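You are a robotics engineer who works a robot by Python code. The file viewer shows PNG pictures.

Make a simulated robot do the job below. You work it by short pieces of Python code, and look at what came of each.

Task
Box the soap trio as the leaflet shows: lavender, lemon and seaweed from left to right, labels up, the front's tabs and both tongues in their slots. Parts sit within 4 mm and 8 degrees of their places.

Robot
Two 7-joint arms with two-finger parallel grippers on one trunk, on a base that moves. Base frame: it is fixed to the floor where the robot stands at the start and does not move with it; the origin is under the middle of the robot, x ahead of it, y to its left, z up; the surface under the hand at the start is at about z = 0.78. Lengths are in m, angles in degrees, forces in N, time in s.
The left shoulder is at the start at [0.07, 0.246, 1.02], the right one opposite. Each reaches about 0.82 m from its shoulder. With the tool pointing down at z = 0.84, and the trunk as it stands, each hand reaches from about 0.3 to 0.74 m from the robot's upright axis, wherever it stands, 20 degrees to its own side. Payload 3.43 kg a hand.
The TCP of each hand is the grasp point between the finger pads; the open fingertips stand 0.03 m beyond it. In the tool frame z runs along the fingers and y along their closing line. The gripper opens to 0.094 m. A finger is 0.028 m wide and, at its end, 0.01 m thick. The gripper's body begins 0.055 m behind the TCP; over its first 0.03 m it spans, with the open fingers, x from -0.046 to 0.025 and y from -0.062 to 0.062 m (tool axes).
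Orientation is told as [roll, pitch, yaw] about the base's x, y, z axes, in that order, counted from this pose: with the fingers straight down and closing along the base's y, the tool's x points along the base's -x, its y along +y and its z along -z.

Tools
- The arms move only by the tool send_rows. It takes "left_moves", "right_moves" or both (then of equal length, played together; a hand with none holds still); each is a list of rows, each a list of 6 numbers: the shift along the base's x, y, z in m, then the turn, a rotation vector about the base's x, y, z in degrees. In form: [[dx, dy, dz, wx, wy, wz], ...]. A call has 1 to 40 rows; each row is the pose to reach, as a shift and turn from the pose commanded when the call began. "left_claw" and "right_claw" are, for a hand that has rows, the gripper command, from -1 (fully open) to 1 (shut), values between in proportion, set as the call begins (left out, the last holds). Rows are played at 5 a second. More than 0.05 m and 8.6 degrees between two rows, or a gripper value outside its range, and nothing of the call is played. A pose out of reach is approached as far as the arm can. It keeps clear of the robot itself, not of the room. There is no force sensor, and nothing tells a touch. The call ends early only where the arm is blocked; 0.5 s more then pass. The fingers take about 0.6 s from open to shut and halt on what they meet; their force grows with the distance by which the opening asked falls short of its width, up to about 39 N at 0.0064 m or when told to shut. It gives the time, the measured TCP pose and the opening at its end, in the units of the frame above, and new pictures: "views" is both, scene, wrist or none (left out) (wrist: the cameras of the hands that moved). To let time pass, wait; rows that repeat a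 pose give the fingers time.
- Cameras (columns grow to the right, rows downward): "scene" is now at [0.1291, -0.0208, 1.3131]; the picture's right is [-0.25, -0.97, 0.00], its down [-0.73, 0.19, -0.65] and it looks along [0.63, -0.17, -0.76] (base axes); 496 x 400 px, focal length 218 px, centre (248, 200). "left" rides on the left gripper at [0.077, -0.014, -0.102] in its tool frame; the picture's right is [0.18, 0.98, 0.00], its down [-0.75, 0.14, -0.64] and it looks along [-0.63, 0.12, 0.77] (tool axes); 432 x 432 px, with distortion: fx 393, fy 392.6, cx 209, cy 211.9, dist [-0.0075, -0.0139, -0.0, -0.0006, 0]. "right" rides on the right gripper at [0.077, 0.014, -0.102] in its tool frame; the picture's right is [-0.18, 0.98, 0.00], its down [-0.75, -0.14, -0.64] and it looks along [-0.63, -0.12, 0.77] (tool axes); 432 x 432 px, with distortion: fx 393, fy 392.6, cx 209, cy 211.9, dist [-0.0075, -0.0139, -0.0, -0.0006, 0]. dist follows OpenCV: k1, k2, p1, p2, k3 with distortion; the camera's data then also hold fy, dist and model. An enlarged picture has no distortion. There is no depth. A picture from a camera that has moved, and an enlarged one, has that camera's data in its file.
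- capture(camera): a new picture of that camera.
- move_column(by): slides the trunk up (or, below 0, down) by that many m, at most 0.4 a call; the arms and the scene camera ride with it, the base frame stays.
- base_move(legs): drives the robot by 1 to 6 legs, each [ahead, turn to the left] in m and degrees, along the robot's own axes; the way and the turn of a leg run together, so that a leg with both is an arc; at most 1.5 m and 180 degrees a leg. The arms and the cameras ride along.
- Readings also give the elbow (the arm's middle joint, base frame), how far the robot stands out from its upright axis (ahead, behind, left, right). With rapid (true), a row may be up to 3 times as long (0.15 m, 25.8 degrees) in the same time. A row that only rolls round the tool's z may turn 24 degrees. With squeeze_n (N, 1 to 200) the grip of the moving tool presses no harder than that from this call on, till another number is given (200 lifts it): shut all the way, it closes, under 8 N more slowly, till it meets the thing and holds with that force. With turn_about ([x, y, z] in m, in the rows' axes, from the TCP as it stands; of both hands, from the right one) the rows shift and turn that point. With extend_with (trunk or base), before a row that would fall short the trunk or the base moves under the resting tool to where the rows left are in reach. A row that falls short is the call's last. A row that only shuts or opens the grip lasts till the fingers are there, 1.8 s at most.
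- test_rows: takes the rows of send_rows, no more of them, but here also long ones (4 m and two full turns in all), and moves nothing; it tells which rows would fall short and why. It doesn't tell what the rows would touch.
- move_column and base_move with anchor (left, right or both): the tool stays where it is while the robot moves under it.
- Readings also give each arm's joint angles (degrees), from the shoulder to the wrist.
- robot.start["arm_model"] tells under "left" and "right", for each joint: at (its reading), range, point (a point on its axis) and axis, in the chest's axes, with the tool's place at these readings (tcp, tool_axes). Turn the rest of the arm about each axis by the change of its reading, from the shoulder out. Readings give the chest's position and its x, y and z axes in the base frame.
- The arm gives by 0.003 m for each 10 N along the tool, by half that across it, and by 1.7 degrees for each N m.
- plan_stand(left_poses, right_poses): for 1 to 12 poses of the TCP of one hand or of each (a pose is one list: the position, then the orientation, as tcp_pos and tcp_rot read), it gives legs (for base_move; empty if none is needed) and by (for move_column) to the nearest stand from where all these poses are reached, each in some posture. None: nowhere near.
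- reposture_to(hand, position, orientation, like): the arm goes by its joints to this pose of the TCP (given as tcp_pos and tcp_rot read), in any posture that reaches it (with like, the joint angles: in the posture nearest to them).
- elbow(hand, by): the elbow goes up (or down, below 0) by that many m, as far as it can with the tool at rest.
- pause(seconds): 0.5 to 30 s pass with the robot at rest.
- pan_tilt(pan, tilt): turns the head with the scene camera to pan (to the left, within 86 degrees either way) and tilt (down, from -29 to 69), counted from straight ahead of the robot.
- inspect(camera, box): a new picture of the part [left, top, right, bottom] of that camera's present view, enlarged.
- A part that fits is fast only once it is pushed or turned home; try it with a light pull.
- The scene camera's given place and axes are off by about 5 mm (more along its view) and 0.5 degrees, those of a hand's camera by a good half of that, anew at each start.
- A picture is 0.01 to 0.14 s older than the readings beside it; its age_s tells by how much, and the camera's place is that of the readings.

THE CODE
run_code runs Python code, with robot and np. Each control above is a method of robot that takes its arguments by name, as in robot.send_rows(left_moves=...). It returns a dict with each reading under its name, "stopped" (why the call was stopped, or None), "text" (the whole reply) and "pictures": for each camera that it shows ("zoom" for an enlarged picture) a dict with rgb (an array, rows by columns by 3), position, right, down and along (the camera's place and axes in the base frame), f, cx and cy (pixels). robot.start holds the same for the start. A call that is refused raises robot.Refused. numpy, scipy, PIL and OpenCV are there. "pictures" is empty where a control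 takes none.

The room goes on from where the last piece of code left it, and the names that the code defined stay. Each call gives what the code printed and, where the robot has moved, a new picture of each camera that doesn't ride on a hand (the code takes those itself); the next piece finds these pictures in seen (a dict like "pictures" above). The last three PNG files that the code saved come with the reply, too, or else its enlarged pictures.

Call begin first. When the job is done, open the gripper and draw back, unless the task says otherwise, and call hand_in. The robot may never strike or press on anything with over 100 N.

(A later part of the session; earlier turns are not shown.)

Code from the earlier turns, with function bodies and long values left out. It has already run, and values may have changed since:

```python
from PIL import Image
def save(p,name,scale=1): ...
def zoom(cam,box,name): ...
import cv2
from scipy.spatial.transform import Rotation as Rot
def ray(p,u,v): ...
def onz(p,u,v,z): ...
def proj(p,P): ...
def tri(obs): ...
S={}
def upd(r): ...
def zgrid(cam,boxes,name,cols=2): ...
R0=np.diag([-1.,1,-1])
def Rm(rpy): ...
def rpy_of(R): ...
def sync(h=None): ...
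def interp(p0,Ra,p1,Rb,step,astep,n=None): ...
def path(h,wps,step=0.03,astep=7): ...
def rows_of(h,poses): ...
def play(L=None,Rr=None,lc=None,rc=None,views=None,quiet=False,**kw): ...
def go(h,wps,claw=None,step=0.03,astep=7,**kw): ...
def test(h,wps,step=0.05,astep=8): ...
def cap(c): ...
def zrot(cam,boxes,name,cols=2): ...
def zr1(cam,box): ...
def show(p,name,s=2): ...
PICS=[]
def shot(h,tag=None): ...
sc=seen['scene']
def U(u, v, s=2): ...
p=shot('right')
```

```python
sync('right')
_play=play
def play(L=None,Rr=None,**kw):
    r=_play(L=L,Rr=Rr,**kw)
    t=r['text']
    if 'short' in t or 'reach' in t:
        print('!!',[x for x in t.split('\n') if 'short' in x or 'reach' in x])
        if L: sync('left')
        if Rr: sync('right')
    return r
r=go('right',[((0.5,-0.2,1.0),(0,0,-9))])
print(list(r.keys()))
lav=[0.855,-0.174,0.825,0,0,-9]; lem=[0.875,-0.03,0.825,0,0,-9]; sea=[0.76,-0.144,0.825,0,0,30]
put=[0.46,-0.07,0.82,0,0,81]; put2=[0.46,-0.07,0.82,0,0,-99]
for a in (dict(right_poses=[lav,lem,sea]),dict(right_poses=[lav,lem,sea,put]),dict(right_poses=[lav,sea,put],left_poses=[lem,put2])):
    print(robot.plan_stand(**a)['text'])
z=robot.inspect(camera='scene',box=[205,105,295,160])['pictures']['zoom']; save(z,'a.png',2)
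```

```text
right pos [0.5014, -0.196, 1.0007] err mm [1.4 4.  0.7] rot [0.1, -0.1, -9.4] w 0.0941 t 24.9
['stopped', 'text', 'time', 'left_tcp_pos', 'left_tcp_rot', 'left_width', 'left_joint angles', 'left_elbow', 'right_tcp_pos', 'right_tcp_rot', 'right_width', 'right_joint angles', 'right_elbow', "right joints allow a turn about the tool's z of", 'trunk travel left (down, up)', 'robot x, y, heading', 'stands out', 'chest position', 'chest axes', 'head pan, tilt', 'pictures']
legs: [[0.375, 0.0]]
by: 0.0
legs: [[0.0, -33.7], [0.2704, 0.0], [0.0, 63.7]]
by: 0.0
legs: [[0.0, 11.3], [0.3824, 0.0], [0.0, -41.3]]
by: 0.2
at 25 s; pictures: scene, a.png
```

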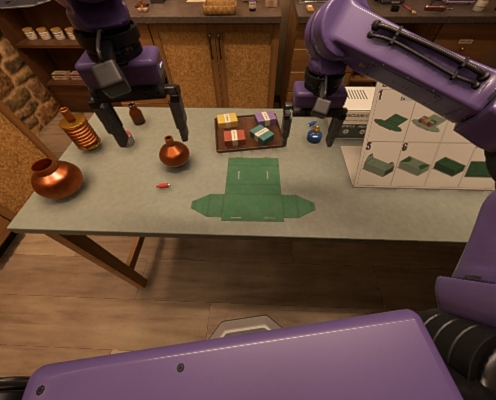

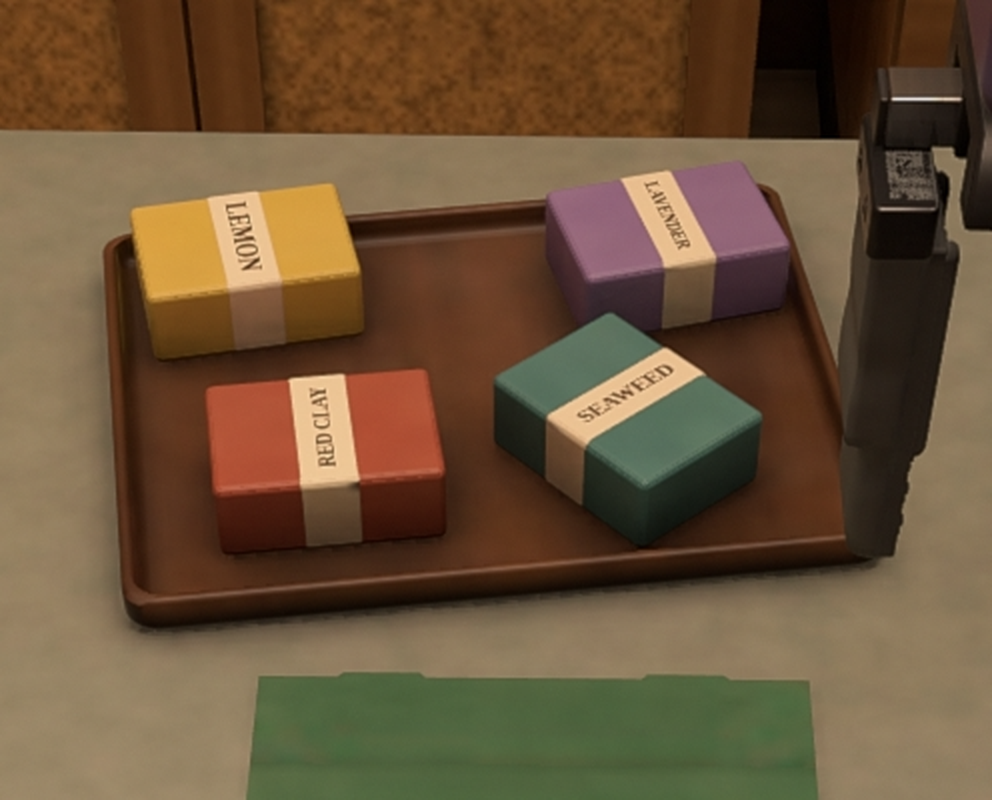

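```python
CAMT={'left':(np.array([0.077,-0.014,-0.102]),np.array([[0.18,0.98,0.0],[-0.75,0.14,-0.64],[-0.63,0.12,0.77]])),
      'right':(np.array([0.077,0.014,-0.102]),np.array([[-0.18,0.98,0.0],[-0.75,-0.14,-0.64],[-0.63,-0.12,0.77]]))}
def look(h,target,rpy,dist,px=(215,110)):
    R=Rm(rpy); c,A=CAMT[h]
    d=A[2]+A[0]*(px[0]-209)/393+A[1]*(px[1]-212)/393; d/=np.linalg.norm(d)
    return np.array(target)-R@d*dist-R@c
r=go('left',[((0.42,0.3,1.06),(0,0,0))])
CAL=[]
for rpy,tg,d in [((0,0,-9),(0.49,-0.08,0.78),0.34),((0,0,35),(0.5,-0.08,0.78),0.33),((0,0,80),(0.5,-0.08,0.78),0.33),((0,0,80),(0.46,-0.1,0.78),0.22),((0,0,-9),(0.47,-0.14,0.78),0.22),((0,0,-50),(0.52,-0.12,0.78),0.3)]:
    q=look('right',tg,rpy,d); print(rpy,q)
    r=go('right',[(q,rpy)],step=0.04,astep=8); r=upd(robot.pause(seconds=0.6))
    CAL.append(shot('right','cal'))
def mosaic(ps,name,cols=3,s=1):
    ims=[np.asarray(p['rgb'] if isinstance(p,dict) else p)[::-1,::-1] for p in ps]
    while len(ims)%cols: ims.append(np.zeros_like(ims[0]))
    big=np.vstack([np.hstack(ims[i:i+cols]) for i in range(0,len(ims),cols)])
    im=Image.fromarray(big.astype(np.uint8)); im.resize((int(im.width*s),int(im.height*s)),Image.LANCZOS).save(name)
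mosaic(CAL,'a.png')
```

```text
left pos [0.4175, 0.3015, 1.0602] err mm [-2.5  1.5  0.2] rot [-0.1, -0.1, 0.0] w 0.0938 t 26.8
(0, 0, -9) [ 0.4254 -0.0611  0.9853]
right pos [0.4247, -0.0596, 0.9858] err mm [-0.7  1.5  0.5] rot [-0.1, -0.1, -9.3] w 0.0941 t 28.2
(0, 0, 35) [ 0.4442 -0.1094  0.9762]
right pos [0.445, -0.1072, 0.9765] err mm [0.8 2.2 0.3] rot [0.3, -0.1, 34.8] w 0.0941 t 30.6
(0, 0, 80) [ 0.4814 -0.1402  0.9762]
right pos [0.4831, -0.1383, 0.9779] err mm [1.7 1.9 1.7] rot [0.0, -0.1, 79.8] w 0.0941 t 33.1
(0, 0, 80) [ 0.4566 -0.1157  0.8768]
right pos [0.4581, -0.1143, 0.879] err mm [1.5 1.4 2.2] rot [0.0, 0.0, 79.8] w 0.0941 t 34.9
(0, 0, -9) [ 0.4542 -0.1369  0.8768]
right pos [0.4562, -0.1347, 0.8765] err mm [ 2.   2.2 -0.3] rot [-0.1, -0.1, -8.9] w 0.0941 t 38.5
(0, 0, -50) [ 0.4925 -0.078   0.9491]
right pos [0.494, -0.0758, 0.9491] err mm [ 1.5  2.2 -0. ] rot [-0.2, -0.1, -50.0] w 0.0941 t 40.9
at 42 s; pictures: scene, a.png
```

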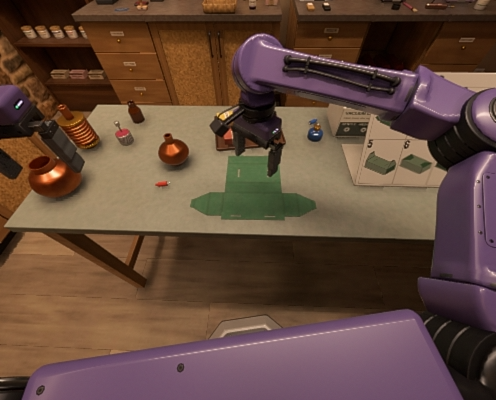

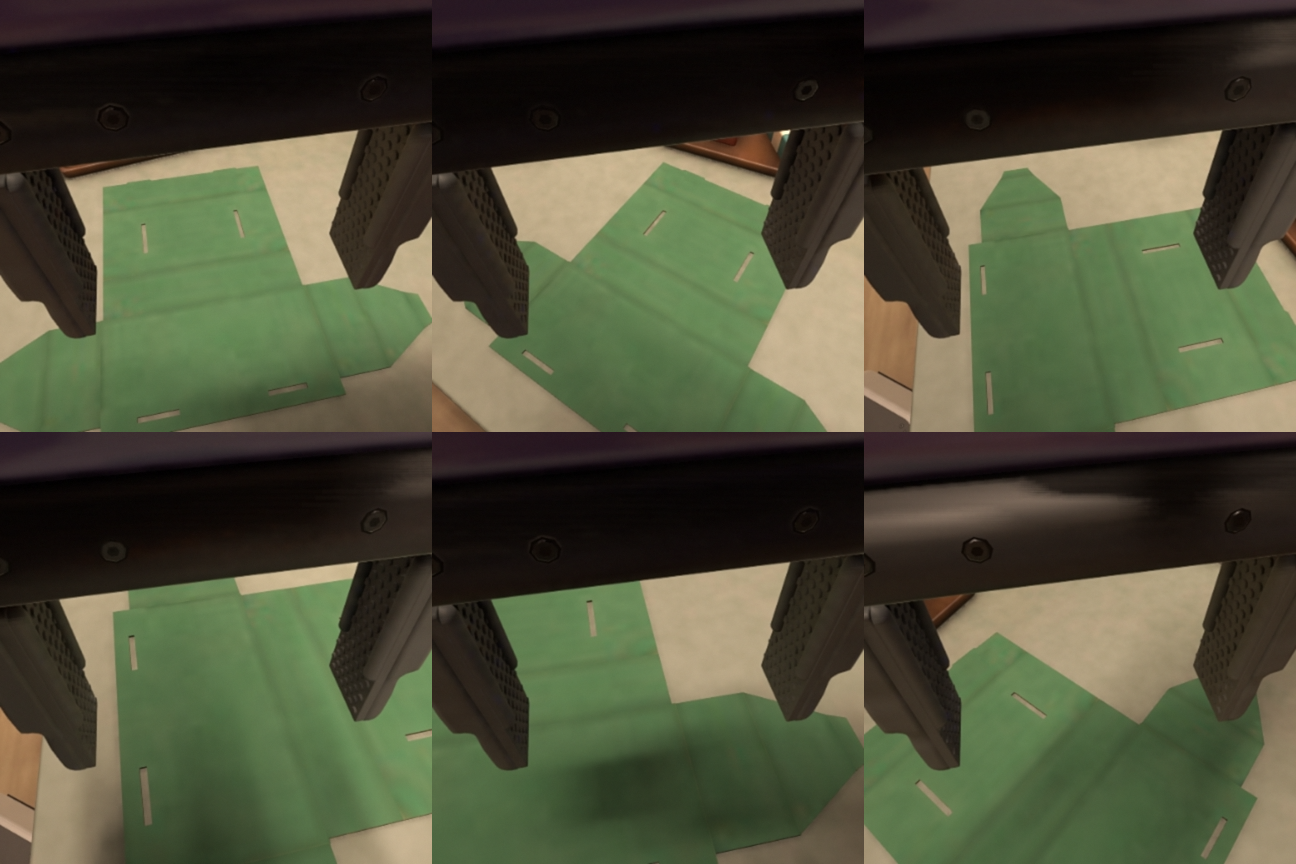

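```python
sync()
BF=dict(o=np.array([0.417,-0.066,0.0]),yaw=-8.5)
def Rz(a): return Rot.from_euler('z',a,degrees=True).as_matrix()
def B2W(P): return np.asarray(P,float)@Rz(BF['yaw']).T+BF['o']
def W2B(P): return (np.asarray(P,float)-BF['o'])@Rz(BF['yaw'])
def rectify(p,z,xr=(-0.02,0.27),yr=(-0.2,0.2),res=0.0004,grid=0.02):
    xs=np.arange(xr[1],xr[0],-res); ys=np.arange(yr[1],yr[0],-res)
    X,Y=np.meshgrid(xs,ys,indexing='ij')
    P=B2W(np.stack([X.ravel(),Y.ravel(),np.full(X.size,z)],1))
    Q=P-np.array(p['position']); c=np.stack([Q@np.array(p['right']),Q@np.array(p['down']),Q@np.array(p['along'])],1)
    x=c[:,0]/c[:,2]; y=c[:,1]/c[:,2]
    if 'dist' in p:
        k1,k2,p1,p2,k3=p['dist']; r2=np.minimum(x*x+y*y,1.5); f=1+k1*r2+k2*r2*r2
        x,y=x*f+2*p1*x*y+p2*(r2+2*x*x), y*f+p1*(r2+2*y*y)+2*p2*x*y
    u=(x*p['f']+p['cx']); v=(y*p.get('fy',p['f'])+p['cy']); u[c[:,2]<0.01]=-10
    im=cv2.remap(np.ascontiguousarray(p['rgb']).astype(np.uint8),u.reshape(X.shape).astype(np.float32),v.reshape(X.shape).astype(np.float32),cv2.INTER_CUBIC)
    if grid:
        for g in np.arange(np.ceil(xr[0]/grid)*grid,xr[1],grid):
            i=int(round((xr[1]-g)/res)); cv2.line(im,(0,i),(12,i),(255,0,0),1); cv2.putText(im,'%d'%round(g*1000),(14,i+4),0,0.4,(255,0,0),1)
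        for g in np.arange(np.ceil(yr[0]/grid)*grid,yr[1],grid):
            j=int(round((yr[1]-g)/res)); cv2.line(im,(j,0),(j,12),(255,0,0),1); cv2.putText(im,'%d'%round(g*1000),(j-12,24),0,0.4,(255,0,0),1)
    return im
Image.fromarray(rectify(CAL[0],0.782)).save('a.png')
Image.fromarray(rectify(CAL[2],0.782)).save('b.png')
```

```text
at 42 s; pictures: a.png, b.png
```

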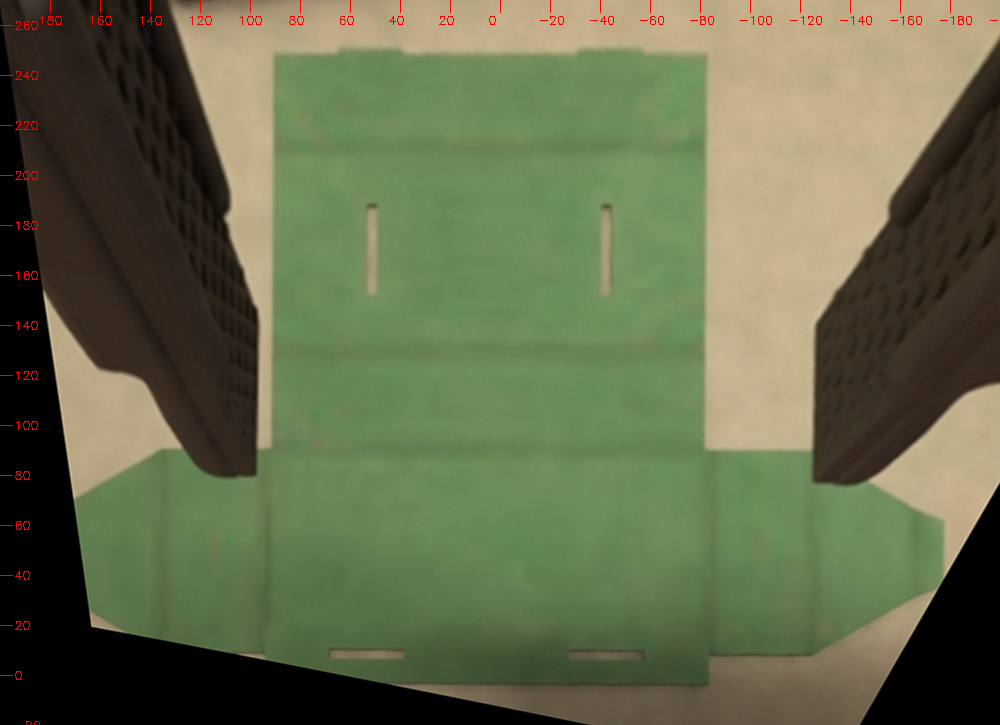

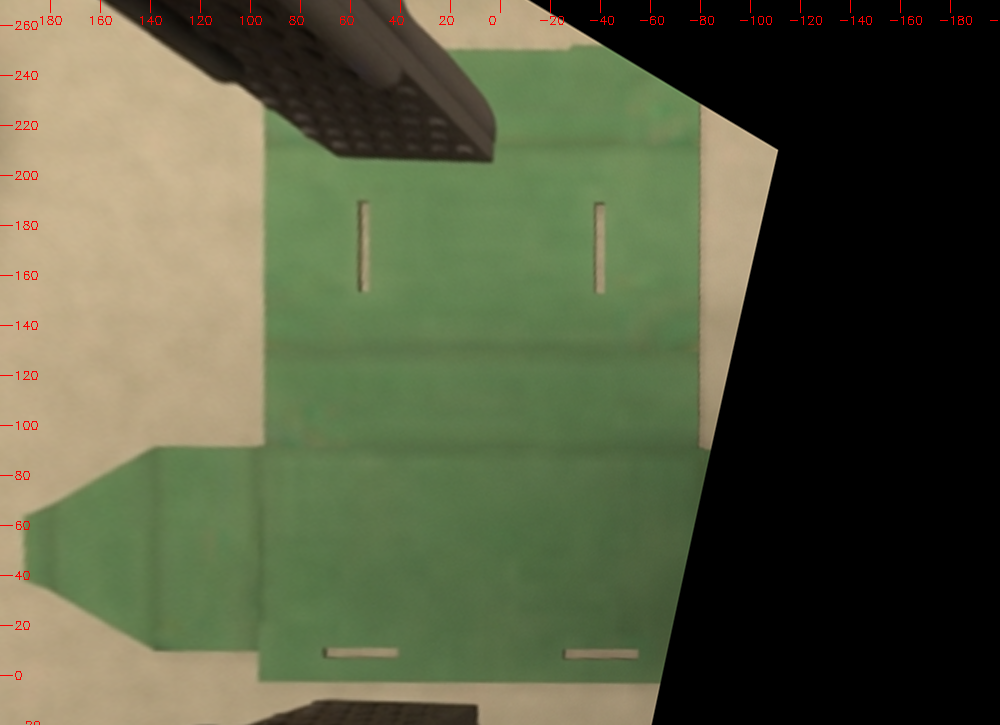

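```python
r=go('right',[((0.42,-0.32,1.05),(0,0,-9))],step=0.04,astep=8)
for rpy,tg,d in [((0,0,-9),(0.49,-0.06,0.78),0.34),((0,0,-50),(0.5,-0.06,0.78),0.33),((0,0,-95),(0.5,-0.06,0.78),0.33),((0,0,-95),(0.48,-0.04,0.78),0.22),((0,0,-9),(0.49,0.0,0.78),0.22),((0,0,30),(0.52,-0.02,0.78),0.3)]:
    q=look('left',tg,rpy,d); print(rpy,q)
    r=go('left',[(q,rpy)],step=0.04,astep=8); r=upd(robot.pause(seconds=0.6))
    CAL.append(shot('left','cal'))
mosaic(CAL[6:],'a.png')
```

```text
right pos [0.4187, -0.32, 1.0494] err mm [-1.3  0.  -0.6] rot [0.4, 0.1, -9.0] w 0.0941 t 43.5
(0, 0, -9) [ 0.4229 -0.068   0.9852]
left pos [0.4257, -0.0676, 0.9872] err mm [2.8 0.4 2. ] rot [0.1, 0.2, -9.2] w 0.0938 t 46.1
(0, 0, -50) [ 0.4476 -0.0246  0.9762]
left pos [0.4495, -0.0248, 0.977] err mm [ 1.9 -0.2  0.8] rot [-0.3, 0.1, -49.8] w 0.0938 t 48.5
(0, 0, -95) [0.4879 0.0021 0.9762]
left pos [0.4887, 0.003, 0.9757] err mm [ 0.8  0.9 -0.5] rot [-0.2, -0.2, -95.1] w 0.0938 t 50.9
(0, 0, -95) [ 0.4744 -0.0246  0.8768]
left pos [0.4761, -0.0238, 0.8761] err mm [ 1.7  0.8 -0.7] rot [-0.2, -0.1, -95.0] w 0.0938 t 52.6
(0, 0, -9) [ 0.4742 -0.0045  0.8768]
left pos [0.4752, -0.0051, 0.8768] err mm [ 1.  -0.6  0. ] rot [0.0, -0.1, -9.0] w 0.0938 t 56.0
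(0, 0, 30) [ 0.4855 -0.0567  0.9491]
left pos [0.4889, -0.0561, 0.9489] err mm [ 3.4  0.6 -0.2] rot [0.2, 0.1, 30.1] w 0.0938 t 58.1
at 59 s; pictures: scene, a.png
```

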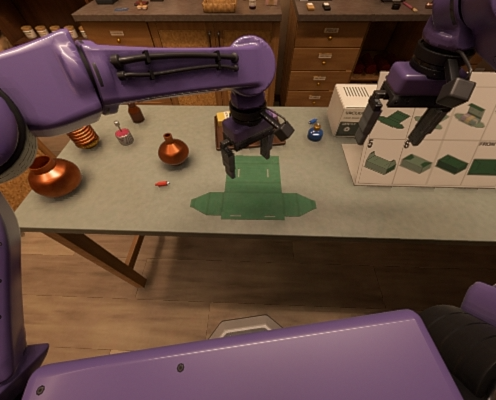

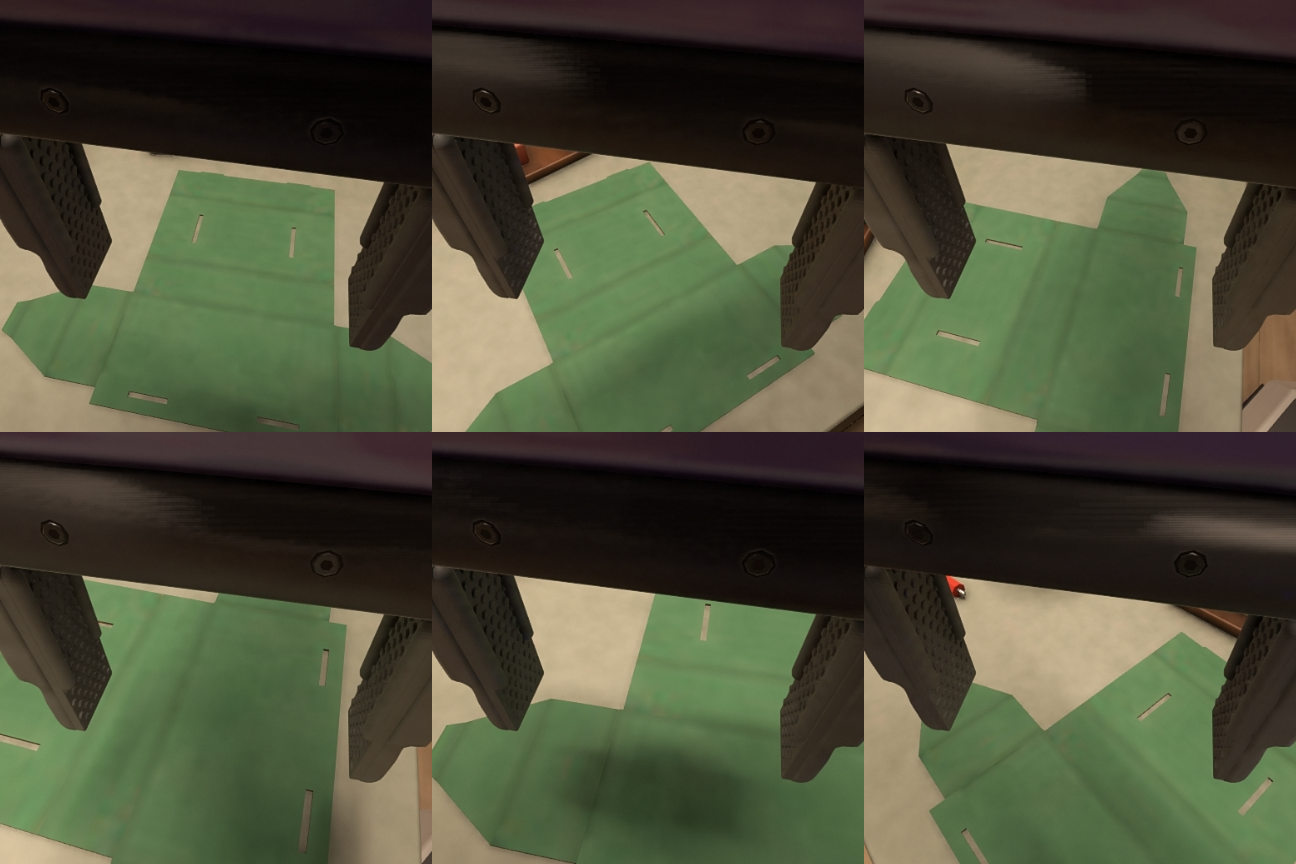

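```python
from scipy.optimize import least_squares
from scipy.ndimage import map_coordinates, binary_dilation, binary_opening
MASK={}
for h in ('left','right'):
    ims=np.array([p['rgb'] for p in CAL if p['h']==h]).astype(float)
    m=np.min(ims[...,1],0)<85
    m=np.median(ims[...,1],0)<85
    m=binary_opening(m,iterations=3); m[300:]=True
    MASK[h]=binary_dilation(m,iterations=5)
CORR={'left':np.zeros(6),'right':np.zeros(6)}
def fix(p,h=None,c=None):
    h=h or p['h']; c=CORR[h] if c is None else c
    A=np.array([p['right'],p['down'],p['along']],float).T
    A2=A@Rot.from_rotvec(c[3:]).as_matrix()
    q=dict(p); q['position']=np.array(p['position'])+A@c[:3]; q['right'],q['down'],q['along']=A2.T
    return q
def fproj(p,P):
    Q=np.atleast_2d(P)-np.array(p['position']); c=np.stack([Q@np.array(p['right']),Q@np.array(p['down']),Q@np.array(p['along'])],1)
    x=c[:,0]/c[:,2]; y=c[:,1]/c[:,2]
    if 'dist' in p:
        k1,k2,p1,p2,k3=p['dist']; r2=np.minimum(x*x+y*y,1.5); f=1+k1*r2+k2*r2*r2
        x,y=x*f+2*p1*x*y+p2*(r2+2*x*x), y*f+p1*(r2+2*y*y)+2*p2*x*y
    return np.stack([x*p['f']+p['cx'],y*p.get('fy',p['f'])+p['cy']],1)
D0=dict(wb=.0885,xa=.0125,xb=.094,y2=.130,y3=.173,y4=.183,t3=.017,t4=.0135,wl=.0865,xe=.252,tab=.002,ta=.035,tb=.061,sx=.012,sw=.002,sa=.033,sb=.063,ly=.047,lw=.002,la=.156,lb=.192)
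def segs(D):
    d=type('o',(),D); xm=(d.xa+d.xb)/2; out=[]
    half=[(0,0),(0,d.wb),(d.xa,d.wb),(d.xa,d.y2),(xm-d.t3,d.y3),(xm-d.t4,d.y4),(xm+d.t4,d.y4),(xm+d.t3,d.y3),(d.xb,d.y2),(d.xb,d.wl),(d.xe,d.wl),(d.xe,d.tb),(d.xe+d.tab,d.tb-0.001),(d.xe+d.tab,d.ta+0.001),(d.xe,d.ta),(d.xe,0)]
    s1=[(d.sx-d.sw,d.sa),(d.sx+d.sw,d.sa),(d.sx+d.sw,d.sb),(d.sx-d.sw,d.sb),(d.sx-d.sw,d.sa)]
    s2=[(d.la,d.ly-d.lw),(d.lb,d.ly-d.lw),(d.lb,d.ly+d.lw),(d.la,d.ly+d.lw),(d.la,d.ly-d.lw)]
    for poly in (half,s1,s2):
        for a,b in zip(poly[:-1],poly[1:]):
            out.append((a,b)); out.append(((b[0],-b[1]),(a[0],-a[1])))
    return np.array(out)   # card lies to the right of a->b (seen from above)
def to3(xy,pose):
    P=np.c_[xy,np.zeros(len(xy))]@Rz(pose[3]).T+pose[:3]; return P
def samples(D,sp=0.004):
    sg=segs(D); idx=[];ts=[]
    for i,(a,b) in enumerate(sg):
        L=np.linalg.norm(b-a)
        if L<0.0035: continue
        n=max(1,int((L-0.003)/sp)); 
        for k in range(n): idx.append(i); ts.append(0.5 if n==1 else (0.002+(L-0.004)*k/(n-1))/L)
    return np.array(idx),np.array(ts)
def find_edges(p,D,pose,rng=5,sel=None):
    sg=segs(D); idx,ts=samples(D); a=sg[idx,0]; b=sg[idx,1]; xy=a+(b-a)*ts[:,None]
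    t=(b-a)/np.linalg.norm(b-a,axis=1)[:,None]; nout=np.c_[-t[:,1],t[:,0]]
    uv=fproj(p,to3(xy,pose)); tt=fproj(p,to3(xy+t*0.001,pose))-uv; no=fproj(p,to3(xy+nout*0.001,pose))-uv
    n=np.c_[-tt[:,1],tt[:,0]]; n/=np.linalg.norm(n,axis=1)[:,None]; n*=np.sign((n*no).sum(1))[:,None]
    im=np.asarray(p['rgb']).astype(float); g=im[...,1]-im[...,0]; H,W=g.shape
    s=np.arange(-rng-2,rng+2.01,0.25); out=[]
    for k in range(len(uv)):
        if sel is not None and not sel(xy[k]): continue
        q=uv[k]+s[:,None]*n[k]
        if q.min()<2 or q[:,0].max()>W-3 or q[:,1].max()>H-3: continue
        if p.get('h') in MASK and 'dist' in p and not p.get('nomask') and MASK[p['h']][q[:,1].astype(int),q[:,0].astype(int)].any(): continue
        tv=np.array([-n[k,1],n[k,0]])
        pr=np.mean([map_coordinates(g,(q+o*tv)[:,::-1].T,order=1) for o in (-1,0,1)],0)
        dg=-(pr[4:]-pr[:-4]); sc=s[2:-2]; j=np.argmax(dg[6:-6])+6
        if dg[j]<8: continue
        w=np.clip(dg[j-6:j+7]-0.3*dg[j],0,None); s0=(w*sc[j-6:j+7]).sum()/w.sum()
        out.append((idx[k],ts[k],*(uv[k]+s0*n[k]),*n[k]))
    return np.array(out).reshape(-1,6)
def eres(p,E,sg,pose):
    i=E[:,0].astype(int); xy=sg[i,0]+(sg[i,1]-sg[i,0])*E[:,1:2]
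    return ((fproj(p,to3(xy,pose))-E[:,2:4])*E[:,4:6]).sum(1)
keys=list(D0); D=dict(D0); pose=np.r_[B2W([-0.003,0.006,0.782]),-8.5]
for it,rng in enumerate((8,5,3,2)):
    Es=[find_edges(fix(p),D,pose,rng) for p in CAL]
    def f(x):
        DD=dict(zip(keys,x[16:])); sg=segs(DD); c={'left':x[4:10],'right':x[10:16]}
        return np.concatenate([eres(fix(p,c=c[p['h']]),E,sg,x[:4]) for p,E in zip(CAL,Es)]+[x[4:16]/np.tile([.003]*3+[.006]*3,2)*1.5,(x[16:]-np.array([D0[k] for k in keys]))/(0.002 if it else 0.0002)])
    x0=np.r_[pose,CORR['left'],CORR['right'],[D[k] for k in keys]]
    sol=least_squares(f,x0,loss='soft_l1',f_scale=0.7,x_scale=np.r_[[.001]*3,0.1,[.001]*(len(x0)-4)])
    x=sol.x; pose=x[:4]; CORR={'left':x[4:10],'right':x[10:16]}; D=dict(zip(keys,x[16:]))
    print(it,[len(E) for E in Es],np.median(np.abs(sol.fun)),pose)
print(CORR); print({k:round(v*1000,1) for k,v in D.items()})
for p,E in zip(CAL,Es):
    e=eres(fix(p),E,segs(D),pose); print(p['h'],np.round([np.median(np.abs(e)),e.mean()],2),end='; ')
```

```text
0 [199, 183, 188, 109, 68, 131, 173, 151, 204, 46, 60, 124] 0.5023252368519302 [ 0.4142 -0.0581  0.782  -9.4119]
1 [208, 186, 202, 112, 64, 145, 215, 169, 214, 82, 72, 134] 0.5180575821739513 [ 0.4139 -0.0577  0.7814 -9.5959]
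2 [215, 186, 214, 113, 68, 148, 223, 172, 219, 86, 75, 136] 0.5260596491314163 [ 0.4139 -0.0577  0.7814 -9.5759]
3 [221, 188, 226, 112, 68, 150, 208, 175, 221, 91, 76, 137] 0.5021586601206617 [ 0.4138 -0.0577  0.7813 -9.6155]
{'left': array([-0.0005,  0.0075,  0.0008,  0.014 , -0.0066,  0.008 ]), 'right': array([-0.0007, -0.0009, -0.0022, -0.0006, -0.0002,  0.0172])}
{'wb': np.float64(89.7), 'xa': np.float64(12.5), 'xb': np.float64(94.8), 'y2': np.float64(131.5), 'y3': np.float64(173.3), 'y4': np.float64(183.7), 't3': np.float64(17.5), 't4': np.float64(14.0), 'wl': np.float64(87.3), 'xe': np.float64(254.2), 'tab': np.float64(2.5), 'ta': np.float64(35.0), 'tb': np.float64(61.0), 'sx': np.float64(11.8), 'sw': np.float64(2.0), 'sa': np.float64(33.2), 'sb': np.float64(63.5), 'ly': np.float64(47.3), 'lw': np.float64(2.1), 'la': np.float64(157.5), 'lb': np.float64(193.7)}
right [0.22 0.16]; right [0.69 0.19]; right [0.7 0. ]; right [ 0.24 -0.13]; right [0.75 0.12]; right [ 0.68 -0.47]; left [ 0.87 -0.1 ]; left [0.68 0.48]; left [0.44 0.15]; left [ 0.56 -0.25]; left [ 0.28 -0.41]; left [ 0.17 -0.06];
at 59 s; pictures: none, as the robot has not moved
```

```python
ALL=CAL+[PICS[0],PICS[1]]
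def bundle(ALL,D,pose,iters=(4,3,2)):
    global CORR
    n=len(ALL); PP=np.zeros((n,6))
    def cam(p,c,pp):
        q=fix(p,c=c); Rr=Rot.from_rotvec(pp[3:]).as_matrix(); t=p['tcp']
        q['position']=t+Rr@(q['position']-t)+pp[:3]
        for k in ('right','down','along'): q[k]=Rr@q[k]
        return q
    for rng in iters:
        Es=[find_edges(cam(p,CORR[p['h']],pp),D,pose,rng) for p,pp in zip(ALL,PP)]
        m=16+len(keys)
        def f(x):
            DD=dict(zip(keys,x[16:m])); sg=segs(DD); c={'left':x[4:10],'right':x[10:16]}; Q=x[m:].reshape(-1,6)
            e=np.concatenate([eres(cam(p,c[p['h']],pp),E,sg,x[:4]) for p,E,pp in zip(ALL,Es,Q)])/0.5
            e=np.sign(e)*np.sqrt(2*(np.sqrt(1+e*e)-1))
            return np.concatenate([e,x[4:16]/np.tile([.002]*3+[.004]*3,2),(x[16:m]-np.array([D0[k] for k in keys]))/0.002,(Q/np.array([.0005]*3+[.0015]*3)).ravel()])
        x0=np.r_[pose,CORR['left'],CORR['right'],[D[k] for k in keys],PP.ravel()]
        sol=least_squares(f,x0,x_scale=np.r_[[.001]*3,0.1,[.001]*(len(x0)-4)],max_nfev=12)
        x=sol.x; pose=x[:4]; CORR={'left':x[4:10],'right':x[10:16]}; D=dict(zip(keys,x[16:m])); PP=x[m:].reshape(-1,6)
        print(np.median(np.abs(sol.fun))*0.5,pose)
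    cov=np.linalg.inv(sol.jac.T@sol.jac); print('sd',np.sqrt(np.diag(cov))[:16])
    return D,pose,PP
D,pose,PP=bundle(ALL,D,pose)
print(CORR); print({k:float(round(v*1000,1)) for k,v in D.items()}); print(np.round(PP*1000,1))
```

```text
0.07674048273537784 [ 0.4145 -0.0586  0.7807 -8.9211]
0.07485372189743728 [ 0.4145 -0.0586  0.7807 -8.9127]
0.07489760760069046 [ 0.4144 -0.0586  0.7807 -8.9117]
sd [0.0003 0.0002 0.0008 0.1084 0.0004 0.0006 0.0008 0.001  0.0015 0.0016 0.0004 0.0006 0.0008 0.0008 0.0015 0.0014]
{'left': array([-0.0018,  0.0018,  0.0032,  0.0008,  0.0013,  0.0009]), 'right': array([-0.0004, -0.001 ,  0.0008,  0.0022,  0.0026,  0.0043])}
{'wb': 88.9, 'xa': 12.0, 'xb': 93.9, 'y2': 130.3, 'y3': 172.9, 'y4': 182.4, 't3': 16.6, 't4': 13.1, 'wl': 86.7, 'xe': 252.5, 'tab': 2.0, 'ta': 35.0, 'tb': 61.0, 'sx': 11.7, 'sw': 1.9, 'sa': 33.0, 'sb': 63.0, 'ly': 47.0, 'lw': 2.1, 'la': 155.9, 'lb': 191.9}
[[-0.   0.2  0.7 -0.2 -1.7 -0. ]
 [ 1.   0.4  0.4  0.6 -0.3  2.1]
 [ 0.2 -0.6  0.1  0.1  0.3 -0.7]
 [ 0.7 -0.   0.3  0.3 -0.  -0.1]
 [-0.5 -0.1 -0.3 -0.4  1.1  0.9]
 [ 0.4  1.  -0.9  1.7 -0.8 -1.5]
 [-1.3  0.4 -0.7  0.3  2.1  0.8]
 [-0.1 -0.1  0.7 -0.6 -1.  -0.6]
 [-0.9  0.  -0.3  0.6  1.2  0.5]
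 [ 0.1 -1.6  0.4 -1.8  0.   0. ]
 [ 0.2  0.3 -0.5  0.5  0.3 -0.4]
 [-0.4  0.1  0.3  0.4  0.4 -0.3]
 [ 0.3  0.5  0.1  0.9 -0.3 -0.9]
 [ 0.3 -0.4 -0.3 -1.6  1.4 -1.1]]
at 59 s; pictures: none, as the robot has not moved
```

```python
BF=dict(o=np.array([pose[0],pose[1],0.0]),yaw=pose[3]); ZT=pose[2]
def cam_pp(p,pp):
    q=fix(p); Rr=Rot.from_rotvec(pp[3:]).as_matrix(); t=p['tcp']
    q['position']=t+Rr@(q['position']-t)+pp[:3]
    for k in ('right','down','along'): q[k]=Rr@q[k]
    return q
from scipy.ndimage import gaussian_filter1d
from scipy.signal import find_peaks
for i in (0,2,6,8):
    im=rectify(cam_pp(ALL[i],PP[i]),ZT,xr=(0.02,0.245),yr=(-0.03,0.03),res=0.0002,grid=0)[...,1].astype(float).mean(1)
    g=gaussian_filter1d(im,5)-gaussian_filter1d(im,40); pk,_=find_peaks(-g,height=1.8); print(i,'X',np.round(245-pk*0.2,1))
    im=rectify(cam_pp(ALL[i],PP[i]),ZT,xr=(0.043,0.063),yr=(-0.181,0.181),res=0.0002,grid=0)[...,1].astype(float).mean(0)
    g=gaussian_filter1d(im,5)-gaussian_filter1d(im,40); pk,_=find_peaks(-g,height=1.8); print(i,'Y',np.round(181-pk*0.2,1))
ims=[]
for p in (CAL[0],CAL[6]):
    q=fix(p); R=Rm(p['rot']); im=cv2.resize(np.asarray(p['rgb']).astype(np.uint8),None,fx=3,fy=3,interpolation=cv2.INTER_CUBIC)
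    im=np.clip(255*(im/255.)**0.6,0,255).astype(np.uint8)
    for sy in (-1,1):
        for y in (0.047,0.057):
          for z in (0.03,0.0):
            for x in (-0.014,0.014):
                uv=fproj(q,p['tcp']+R@np.array([x,sy*y,z]))[0]; cv2.circle(im,tuple(np.round((uv+0.5)*3-0.5).astype(int)),3,(255,0,0) if y<0.05 else (0,0,255),-1)
    ims.append(im[:900][::-1,::-1])
Image.fromarray(ims[0]).save('a.png');Image.fromarray(ims[1]).save('b.png')
```

```text
0 X [215.  133.8  94.2]
0 Y [ 166.   130.6   88.2  -90.  -130.6 -171.8]
2 X [228.  214.8 210.4 133.8  94.2]
2 Y [172.4 130.6  88.2 -86. ]
6 X [214.8 133.8  94. ]
6 Y [ 172.   130.4   88.   -89.8 -130.6 -161.4]
8 X [223.4 216.8 210.8 200.2 133.4  94.2]
8 Y [  87.4  -90.  -130.6 -172. ]
at 59 s; pictures: a.png, b.png
```

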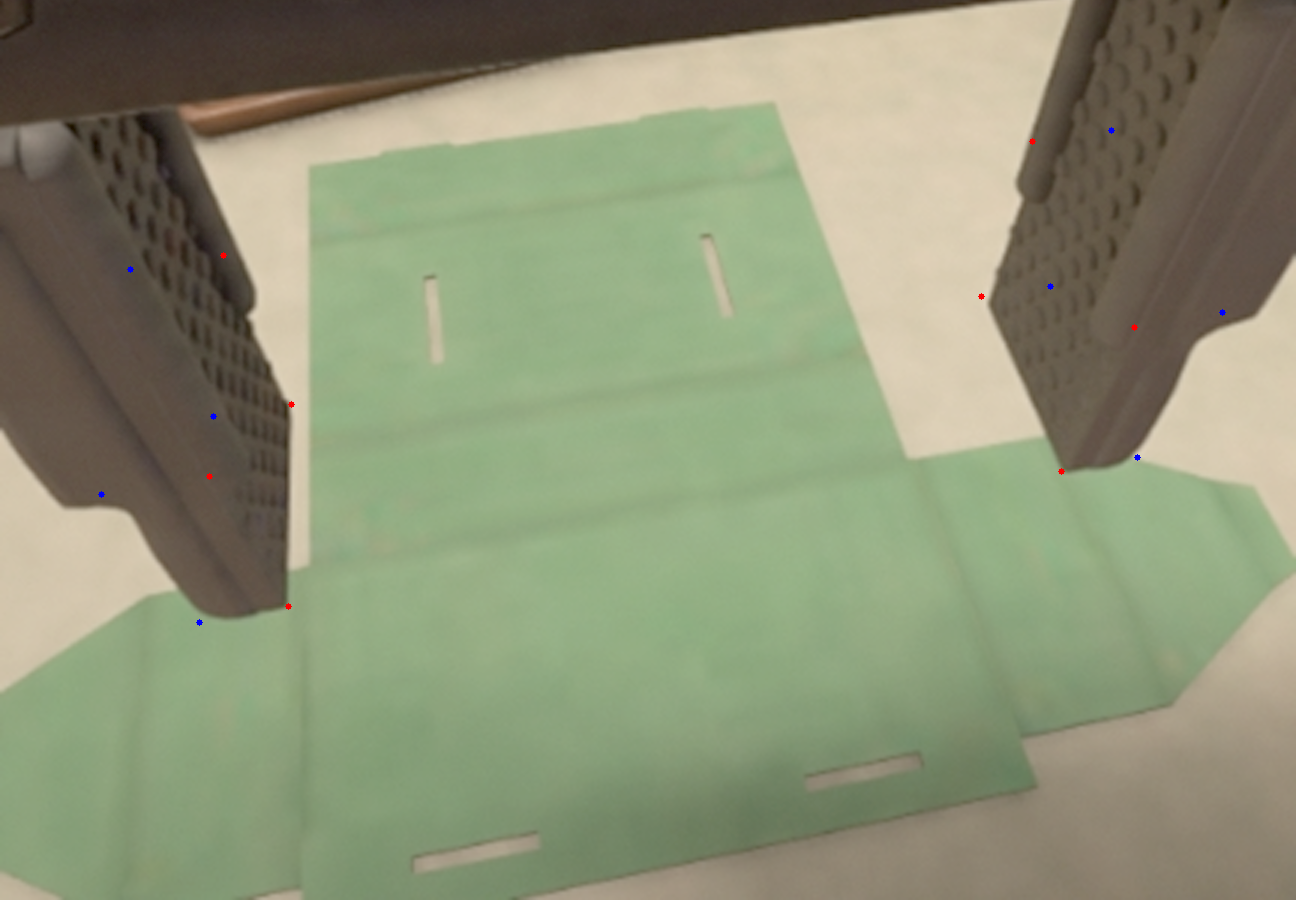

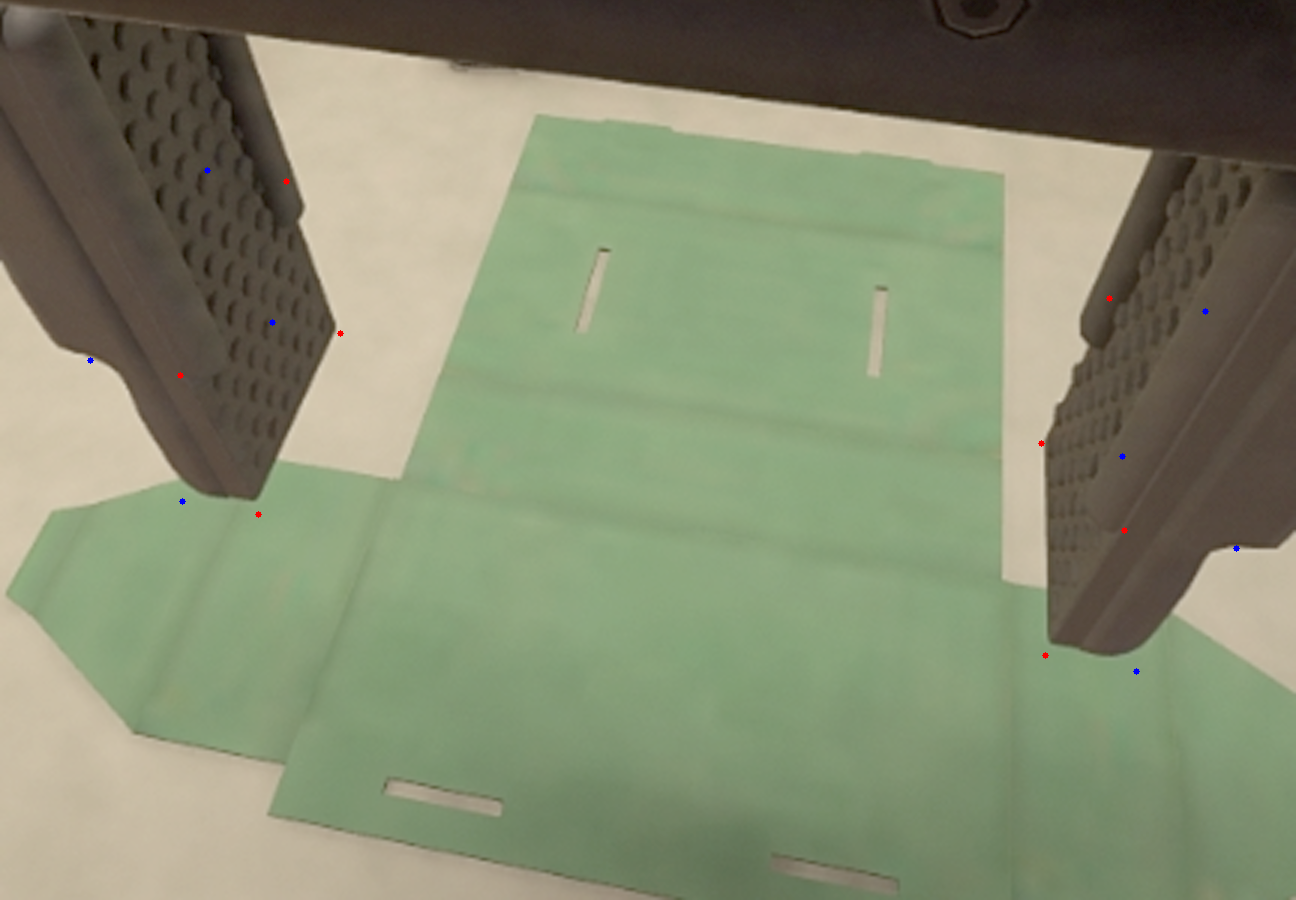

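```python
sync()
def RB(*ops):
    R=np.eye(3)
    for ax,a in ops: R=Rot.from_euler(ax,a,degrees=True).as_matrix()@R
    return R@R0
wp=[((0.42,0.25,1.0),(0,0,-40)),((0.36,0.3,0.98),(0,0,-100)),((0.30,0.30,0.96),RB(('y',-15),('z',-140)))]
t=test('left',wp)
if 'every row' in t['text']:
    r=go('left',wp,step=0.04,astep=8); r=upd(robot.pause(seconds=0.5)); pb=shot('left'); show(pb,'a.png')
```

```text
every row is in reach
left pos [0.2989, 0.2999, 0.9591] err mm [-1.1 -0.1 -0.9] rot [-0.2, -15.1, -139.7] w 0.0938 t 63.9
at 64 s; pictures: scene, a.png
```

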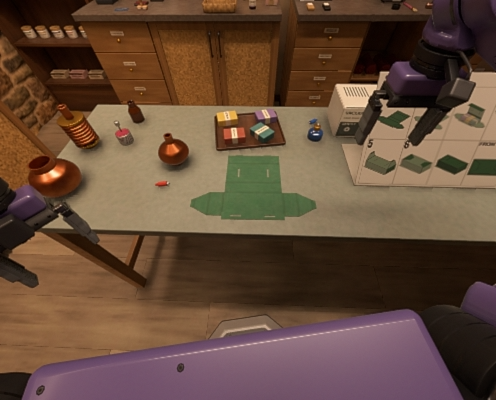

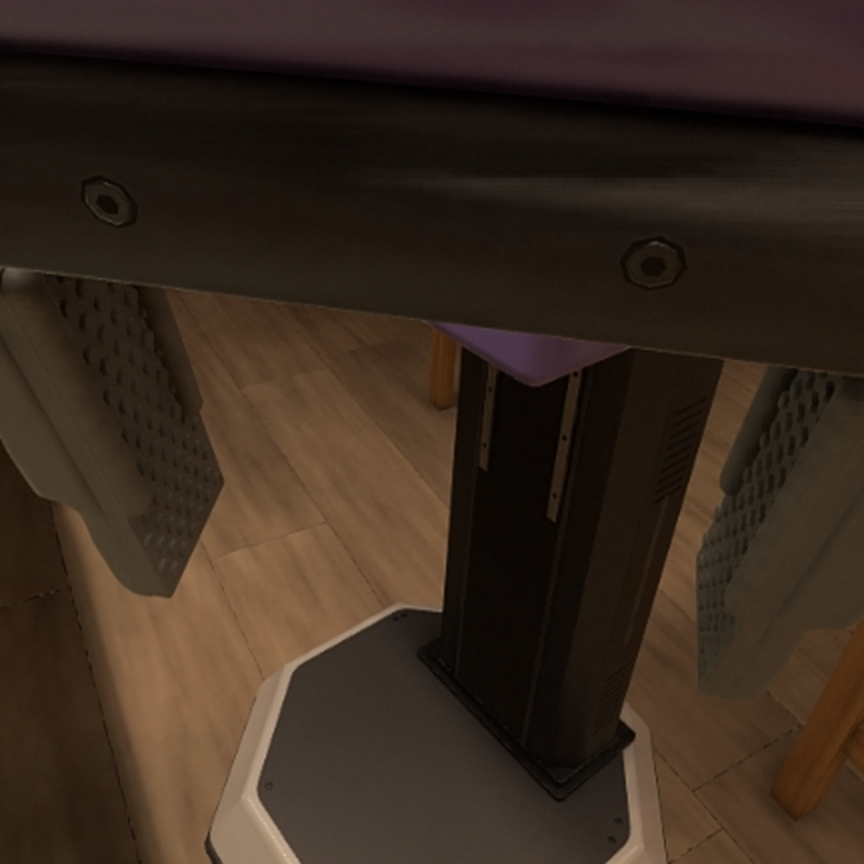

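```python
wp=[((0.29,0.27,0.97),RB(('y',-40),('z',-135)))]
t=test('left',wp)
if 'every row' in t['text']:
    r=go('left',wp,step=0.04,astep=8); r=upd(robot.pause(seconds=0.5)); pb2=shot('left')
    im=np.asarray(pb2['rgb'])[::-1,::-1]; Image.fromarray((255*(im/255.)**0.7).astype(np.uint8)).resize((864,864),Image.LANCZOS).save('a.png')
```

```text
every row is in reach
left pos [0.2889, 0.2708, 0.9694] err mm [-1.1  0.8 -0.6] rot [-0.6, -40.0, -134.7] w 0.0938 t 65.6
at 66 s; pictures: scene, a.png
```

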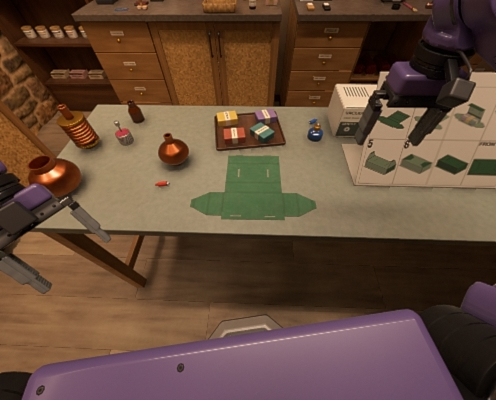

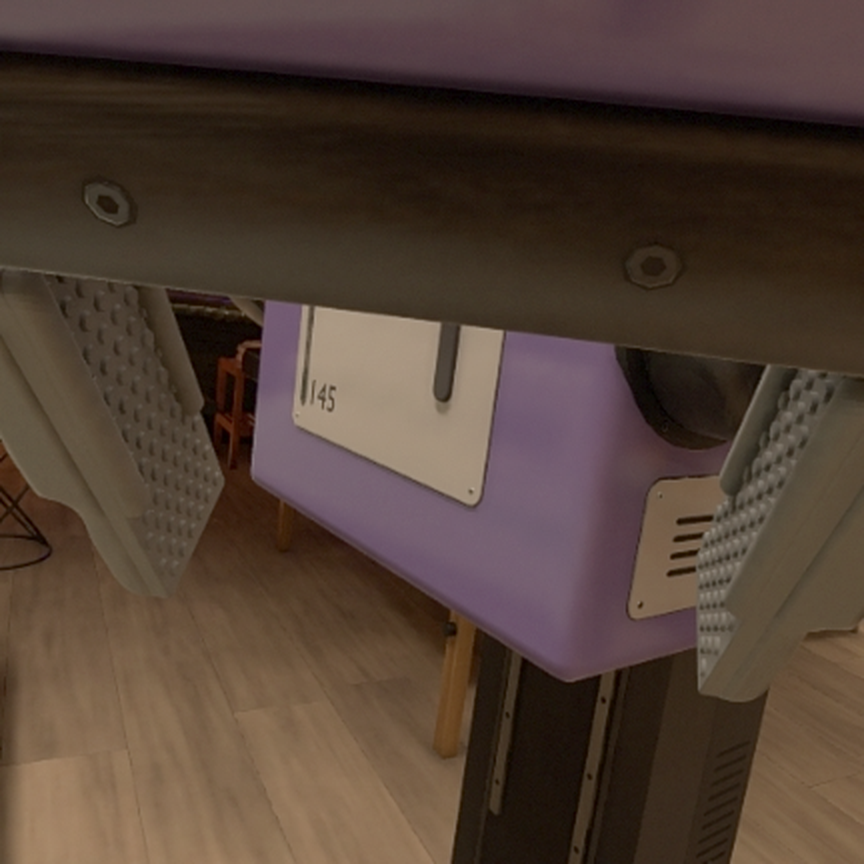

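```python
print(tri([(fix(pb),*U(533,385)),(fix(pb2),*U(567,681))]))
o,d=ray(fix(pb2),*U(567,681)); 
for y in (0.14,0.16,0.177): print(o+d*(y-o[1])/d[1])
AM=robot.start['arm_model']
def fk(h,q):
    m=AM[h]; R=np.eye(3); t=np.zeros(3); pts=[];axs=[]
    for j in range(7):
        a=np.array(m['axis'][j]); a=a/np.linalg.norm(a); p=np.array(m['point'][j])
        pts.append(R@p+t); axs.append(R@a)
        Rj=Rot.from_rotvec(a*np.radians(q[j]-m['at'][j])).as_matrix()
        t=R@(p-Rj@p)+t; R=R@Rj
    return R@np.array(m['tcp'])+t, R@np.array(m['tool_axes']).T, np.array(pts), np.array(axs)
def ik(h,P,R,stand,q0,iters=60):
    # stand = x,y,heading,chest z
    Rc=Rz(stand[2]); Pc=Rc.T@(np.array(P)-np.array([stand[0],stand[1],stand[3]])); Rr=Rc.T@R
    lo,hi=np.array(AM[h]['range']).T; lo=lo+2;hi=hi-2; q=np.clip(np.array(q0,float),lo,hi)
    for i in range(iters):
        p,Q,pts,axs=fk(h,q); e=np.r_[Pc-p,0.2*Rot.from_matrix(Rr@Q.T).as_rotvec()]
        if np.linalg.norm(e)<2e-4: break
        J=np.vstack([np.cross(axs,p-pts).T,0.2*axs.T]); free=np.ones(7,bool)
        for k in range(2):
            Jf=J*free; dq=np.degrees(Jf.T@np.linalg.solve(Jf@Jf.T+4e-4*np.eye(6),e))
            free&=~(((q<=lo+1e-6)&(dq<0))|((q>=hi-1e-6)&(dq>0)))
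        dq*=min(1,15/np.abs(dq).max()); q=np.clip(q+dq,lo,hi)
    return q,np.linalg.norm(e)
for h in ('left','right'):
    p,Q,pts,_=fk(h,S[h+'_joint angles']); print(p+[0,0,1.02],S[h+'_tcp_pos'],rpy_of(Q),S[h+'_tcp_rot'],S[h+'_joint angles'])
    print(np.linalg.norm(pts[3]-pts[1]),np.linalg.norm(pts[5]-pts[3]))
```

```text
(array([0.1166, 0.1575, 0.8426]), array([0.0002, 0.0002]))
[0.0963 0.14   0.8297]
[0.1198 0.16   0.8446]
[0.1398 0.177  0.8573]
[0.2883 0.2702 0.9792] [0.2889, 0.2707, 0.9695] [  -0.3729  -40.2805 -134.6125] [-0.4, -40.3, -134.6] [136.5, 88.1, 62.0, 125.4, 12.7, -132.9, -36.4]
0.2910117272137552 0.3357376598795669
[ 0.4185 -0.321   1.0584] [0.4182, -0.3205, 1.0486] [ 0.2953  0.113  -9.1188] [0.2, 0.1, -9.2] [127.5, 68.2, 85.0, 106.2, -3.7, -151.5, 114.7]
0.29103791229541104 0.3357347965027075
at 66 s; pictures: none, as the robot has not moved
```

```python
sync()
r=go('left',[((0.36,0.3,1.0),(0,0,-90)),((0.44,0.14,1.04),(0,0,-9))],step=0.04,astep=8)
r=go('right',[((0.40,-0.14,1.04),(0,0,0))],step=0.04,astep=8)
def drive(legs,**kw):
    r=upd(robot.base_move(legs=legs,**kw)); print(r['stopped'],r['robot x, y, heading'],[x for x in r['text'].split('\n') if 'bump' in x or 'short' in x]); r2=upd(robot.pause(seconds=0.5)); sync(); S['base']=r2['robot x, y, heading']; S['chest']=r2['chest position']; return r
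r=drive([[0,-8.9],[0.17,0]])
r=upd(robot.pan_tilt(pan=0,tilt=58))
print(W2B([S['base'][0],S['base'][1],0]),S['chest'])
```

```text
left pos [0.4405, 0.14, 1.0399] err mm [ 0.5  0.  -0.1] rot [0.1, 0.4, -9.0] w 0.0938 t 70.5
right pos [0.4013, -0.1415, 1.0414] err mm [ 1.3 -1.5  1.4] rot [0.1, 0.1, 0.0] w 0.0941 t 72.2
None [0.1671, -0.0291, -8.7] []
[-0.2489 -0.0092  0.    ] [0.167, -0.0262, 1.0115]
at 77 s; pictures: scene
```

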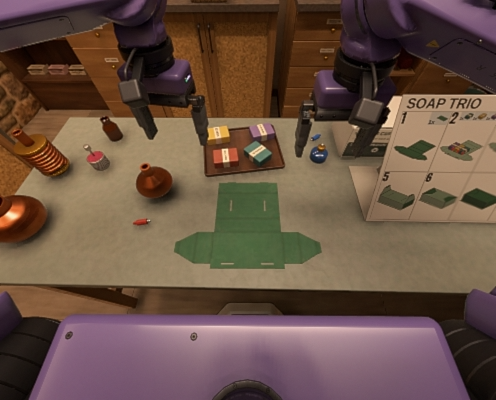

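```python
def loc(ps,sel=None,freez=False,pose0=None,verbose=True):
    po=np.r_[BF['o'][:2],ZT,BF['yaw']] if pose0 is None else np.array(pose0); sg=segs(D)
    qs=[fix(p) if p.get('h') in CORR else p for p in ps]
    for rng in (7,4,2,2):
        Es=[find_edges(q,D,po,rng,sel) for q in qs]
        def f(x): return np.concatenate([eres(q,E,sg,x) for q,E in zip(qs,Es) if len(E)]+[[(x[2]-ZT)/(0.01 if freez else 1e-5)]])
        sol=least_squares(f,po,loss='soft_l1',f_scale=0.4,x_scale=[.001,.001,.001,0.2]); po=sol.x
    if verbose: print('loc n',[len(E) for E in Es],'res %.2f'%np.median(np.abs(sol.fun)),'shift in box frame mm',np.round((W2B(po[:3])-[0,0,ZT])*1000,1),'dyaw %.2f'%(po[3]-BF['yaw']))
    return po
def settle(t=0.5): return upd(robot.pause(seconds=t))
Y0=BF['yaw']
r=go('left',[(B2W([0.15,0.25,1.04]),(0,0,Y0))],step=0.04)
r=go('right',[(B2W([0.06,-0.03,0.96]),(0,0,Y0))],step=0.04); settle(); p=shot('right'); loc([p]); loc([p],freez=True)
SO=[]
for rpy,tg,d in [((0,0,Y0),(0.80,-0.15,0.81),0.27),((0,0,Y0+45),(0.78,-0.14,0.81),0.24),((0,0,Y0-30),(0.78,-0.14,0.81),0.24)]:
    q=look('right',tg,rpy,d,px=(215,150)); print(q)
    r=go('right',[(q,rpy)],step=0.04,astep=8); settle(); SO.append(shot('right'))
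mosaic([p]+SO,'a.png',2,1.3)
```

```text
left pos [0.6022, 0.1656, 1.0401] err mm [0.8 0.5 0.1] rot [0.2, 0.1, -9.0] w 0.0938 t 78.4
right pos [0.4705, -0.099, 0.961] err mm [ 1.4 -1.4  1. ] rot [-0.1, -0.1, -9.0] w 0.0941 t 80.0
loc n [115] res 0.20 shift in box frame mm [ 0.6 -2.1  0. ] dyaw 0.04
loc n [115] res 0.08 shift in box frame mm [-0.2 -1.9  1.1] dyaw 0.02
[ 0.7421 -0.1328  0.9397]
right pos [0.741, -0.1348, 0.9387] err mm [-1.1 -2.  -1. ] rot [-0.1, 0.3, -8.9] w 0.0941 t 82.5
[ 0.7406 -0.1618  0.914 ]
right pos [0.7404, -0.1609, 0.9143] err mm [-0.2  0.9  0.3] rot [0.1, -0.1, 36.3] w 0.0941 t 84.8
[ 0.7488 -0.1076  0.914 ]
right pos [0.7484, -0.1069, 0.9134] err mm [-0.4  0.7 -0.6] rot [-0.1, -0.1, -38.9] w 0.0941 t 87.9
at 88 s; pictures: scene, a.png
```

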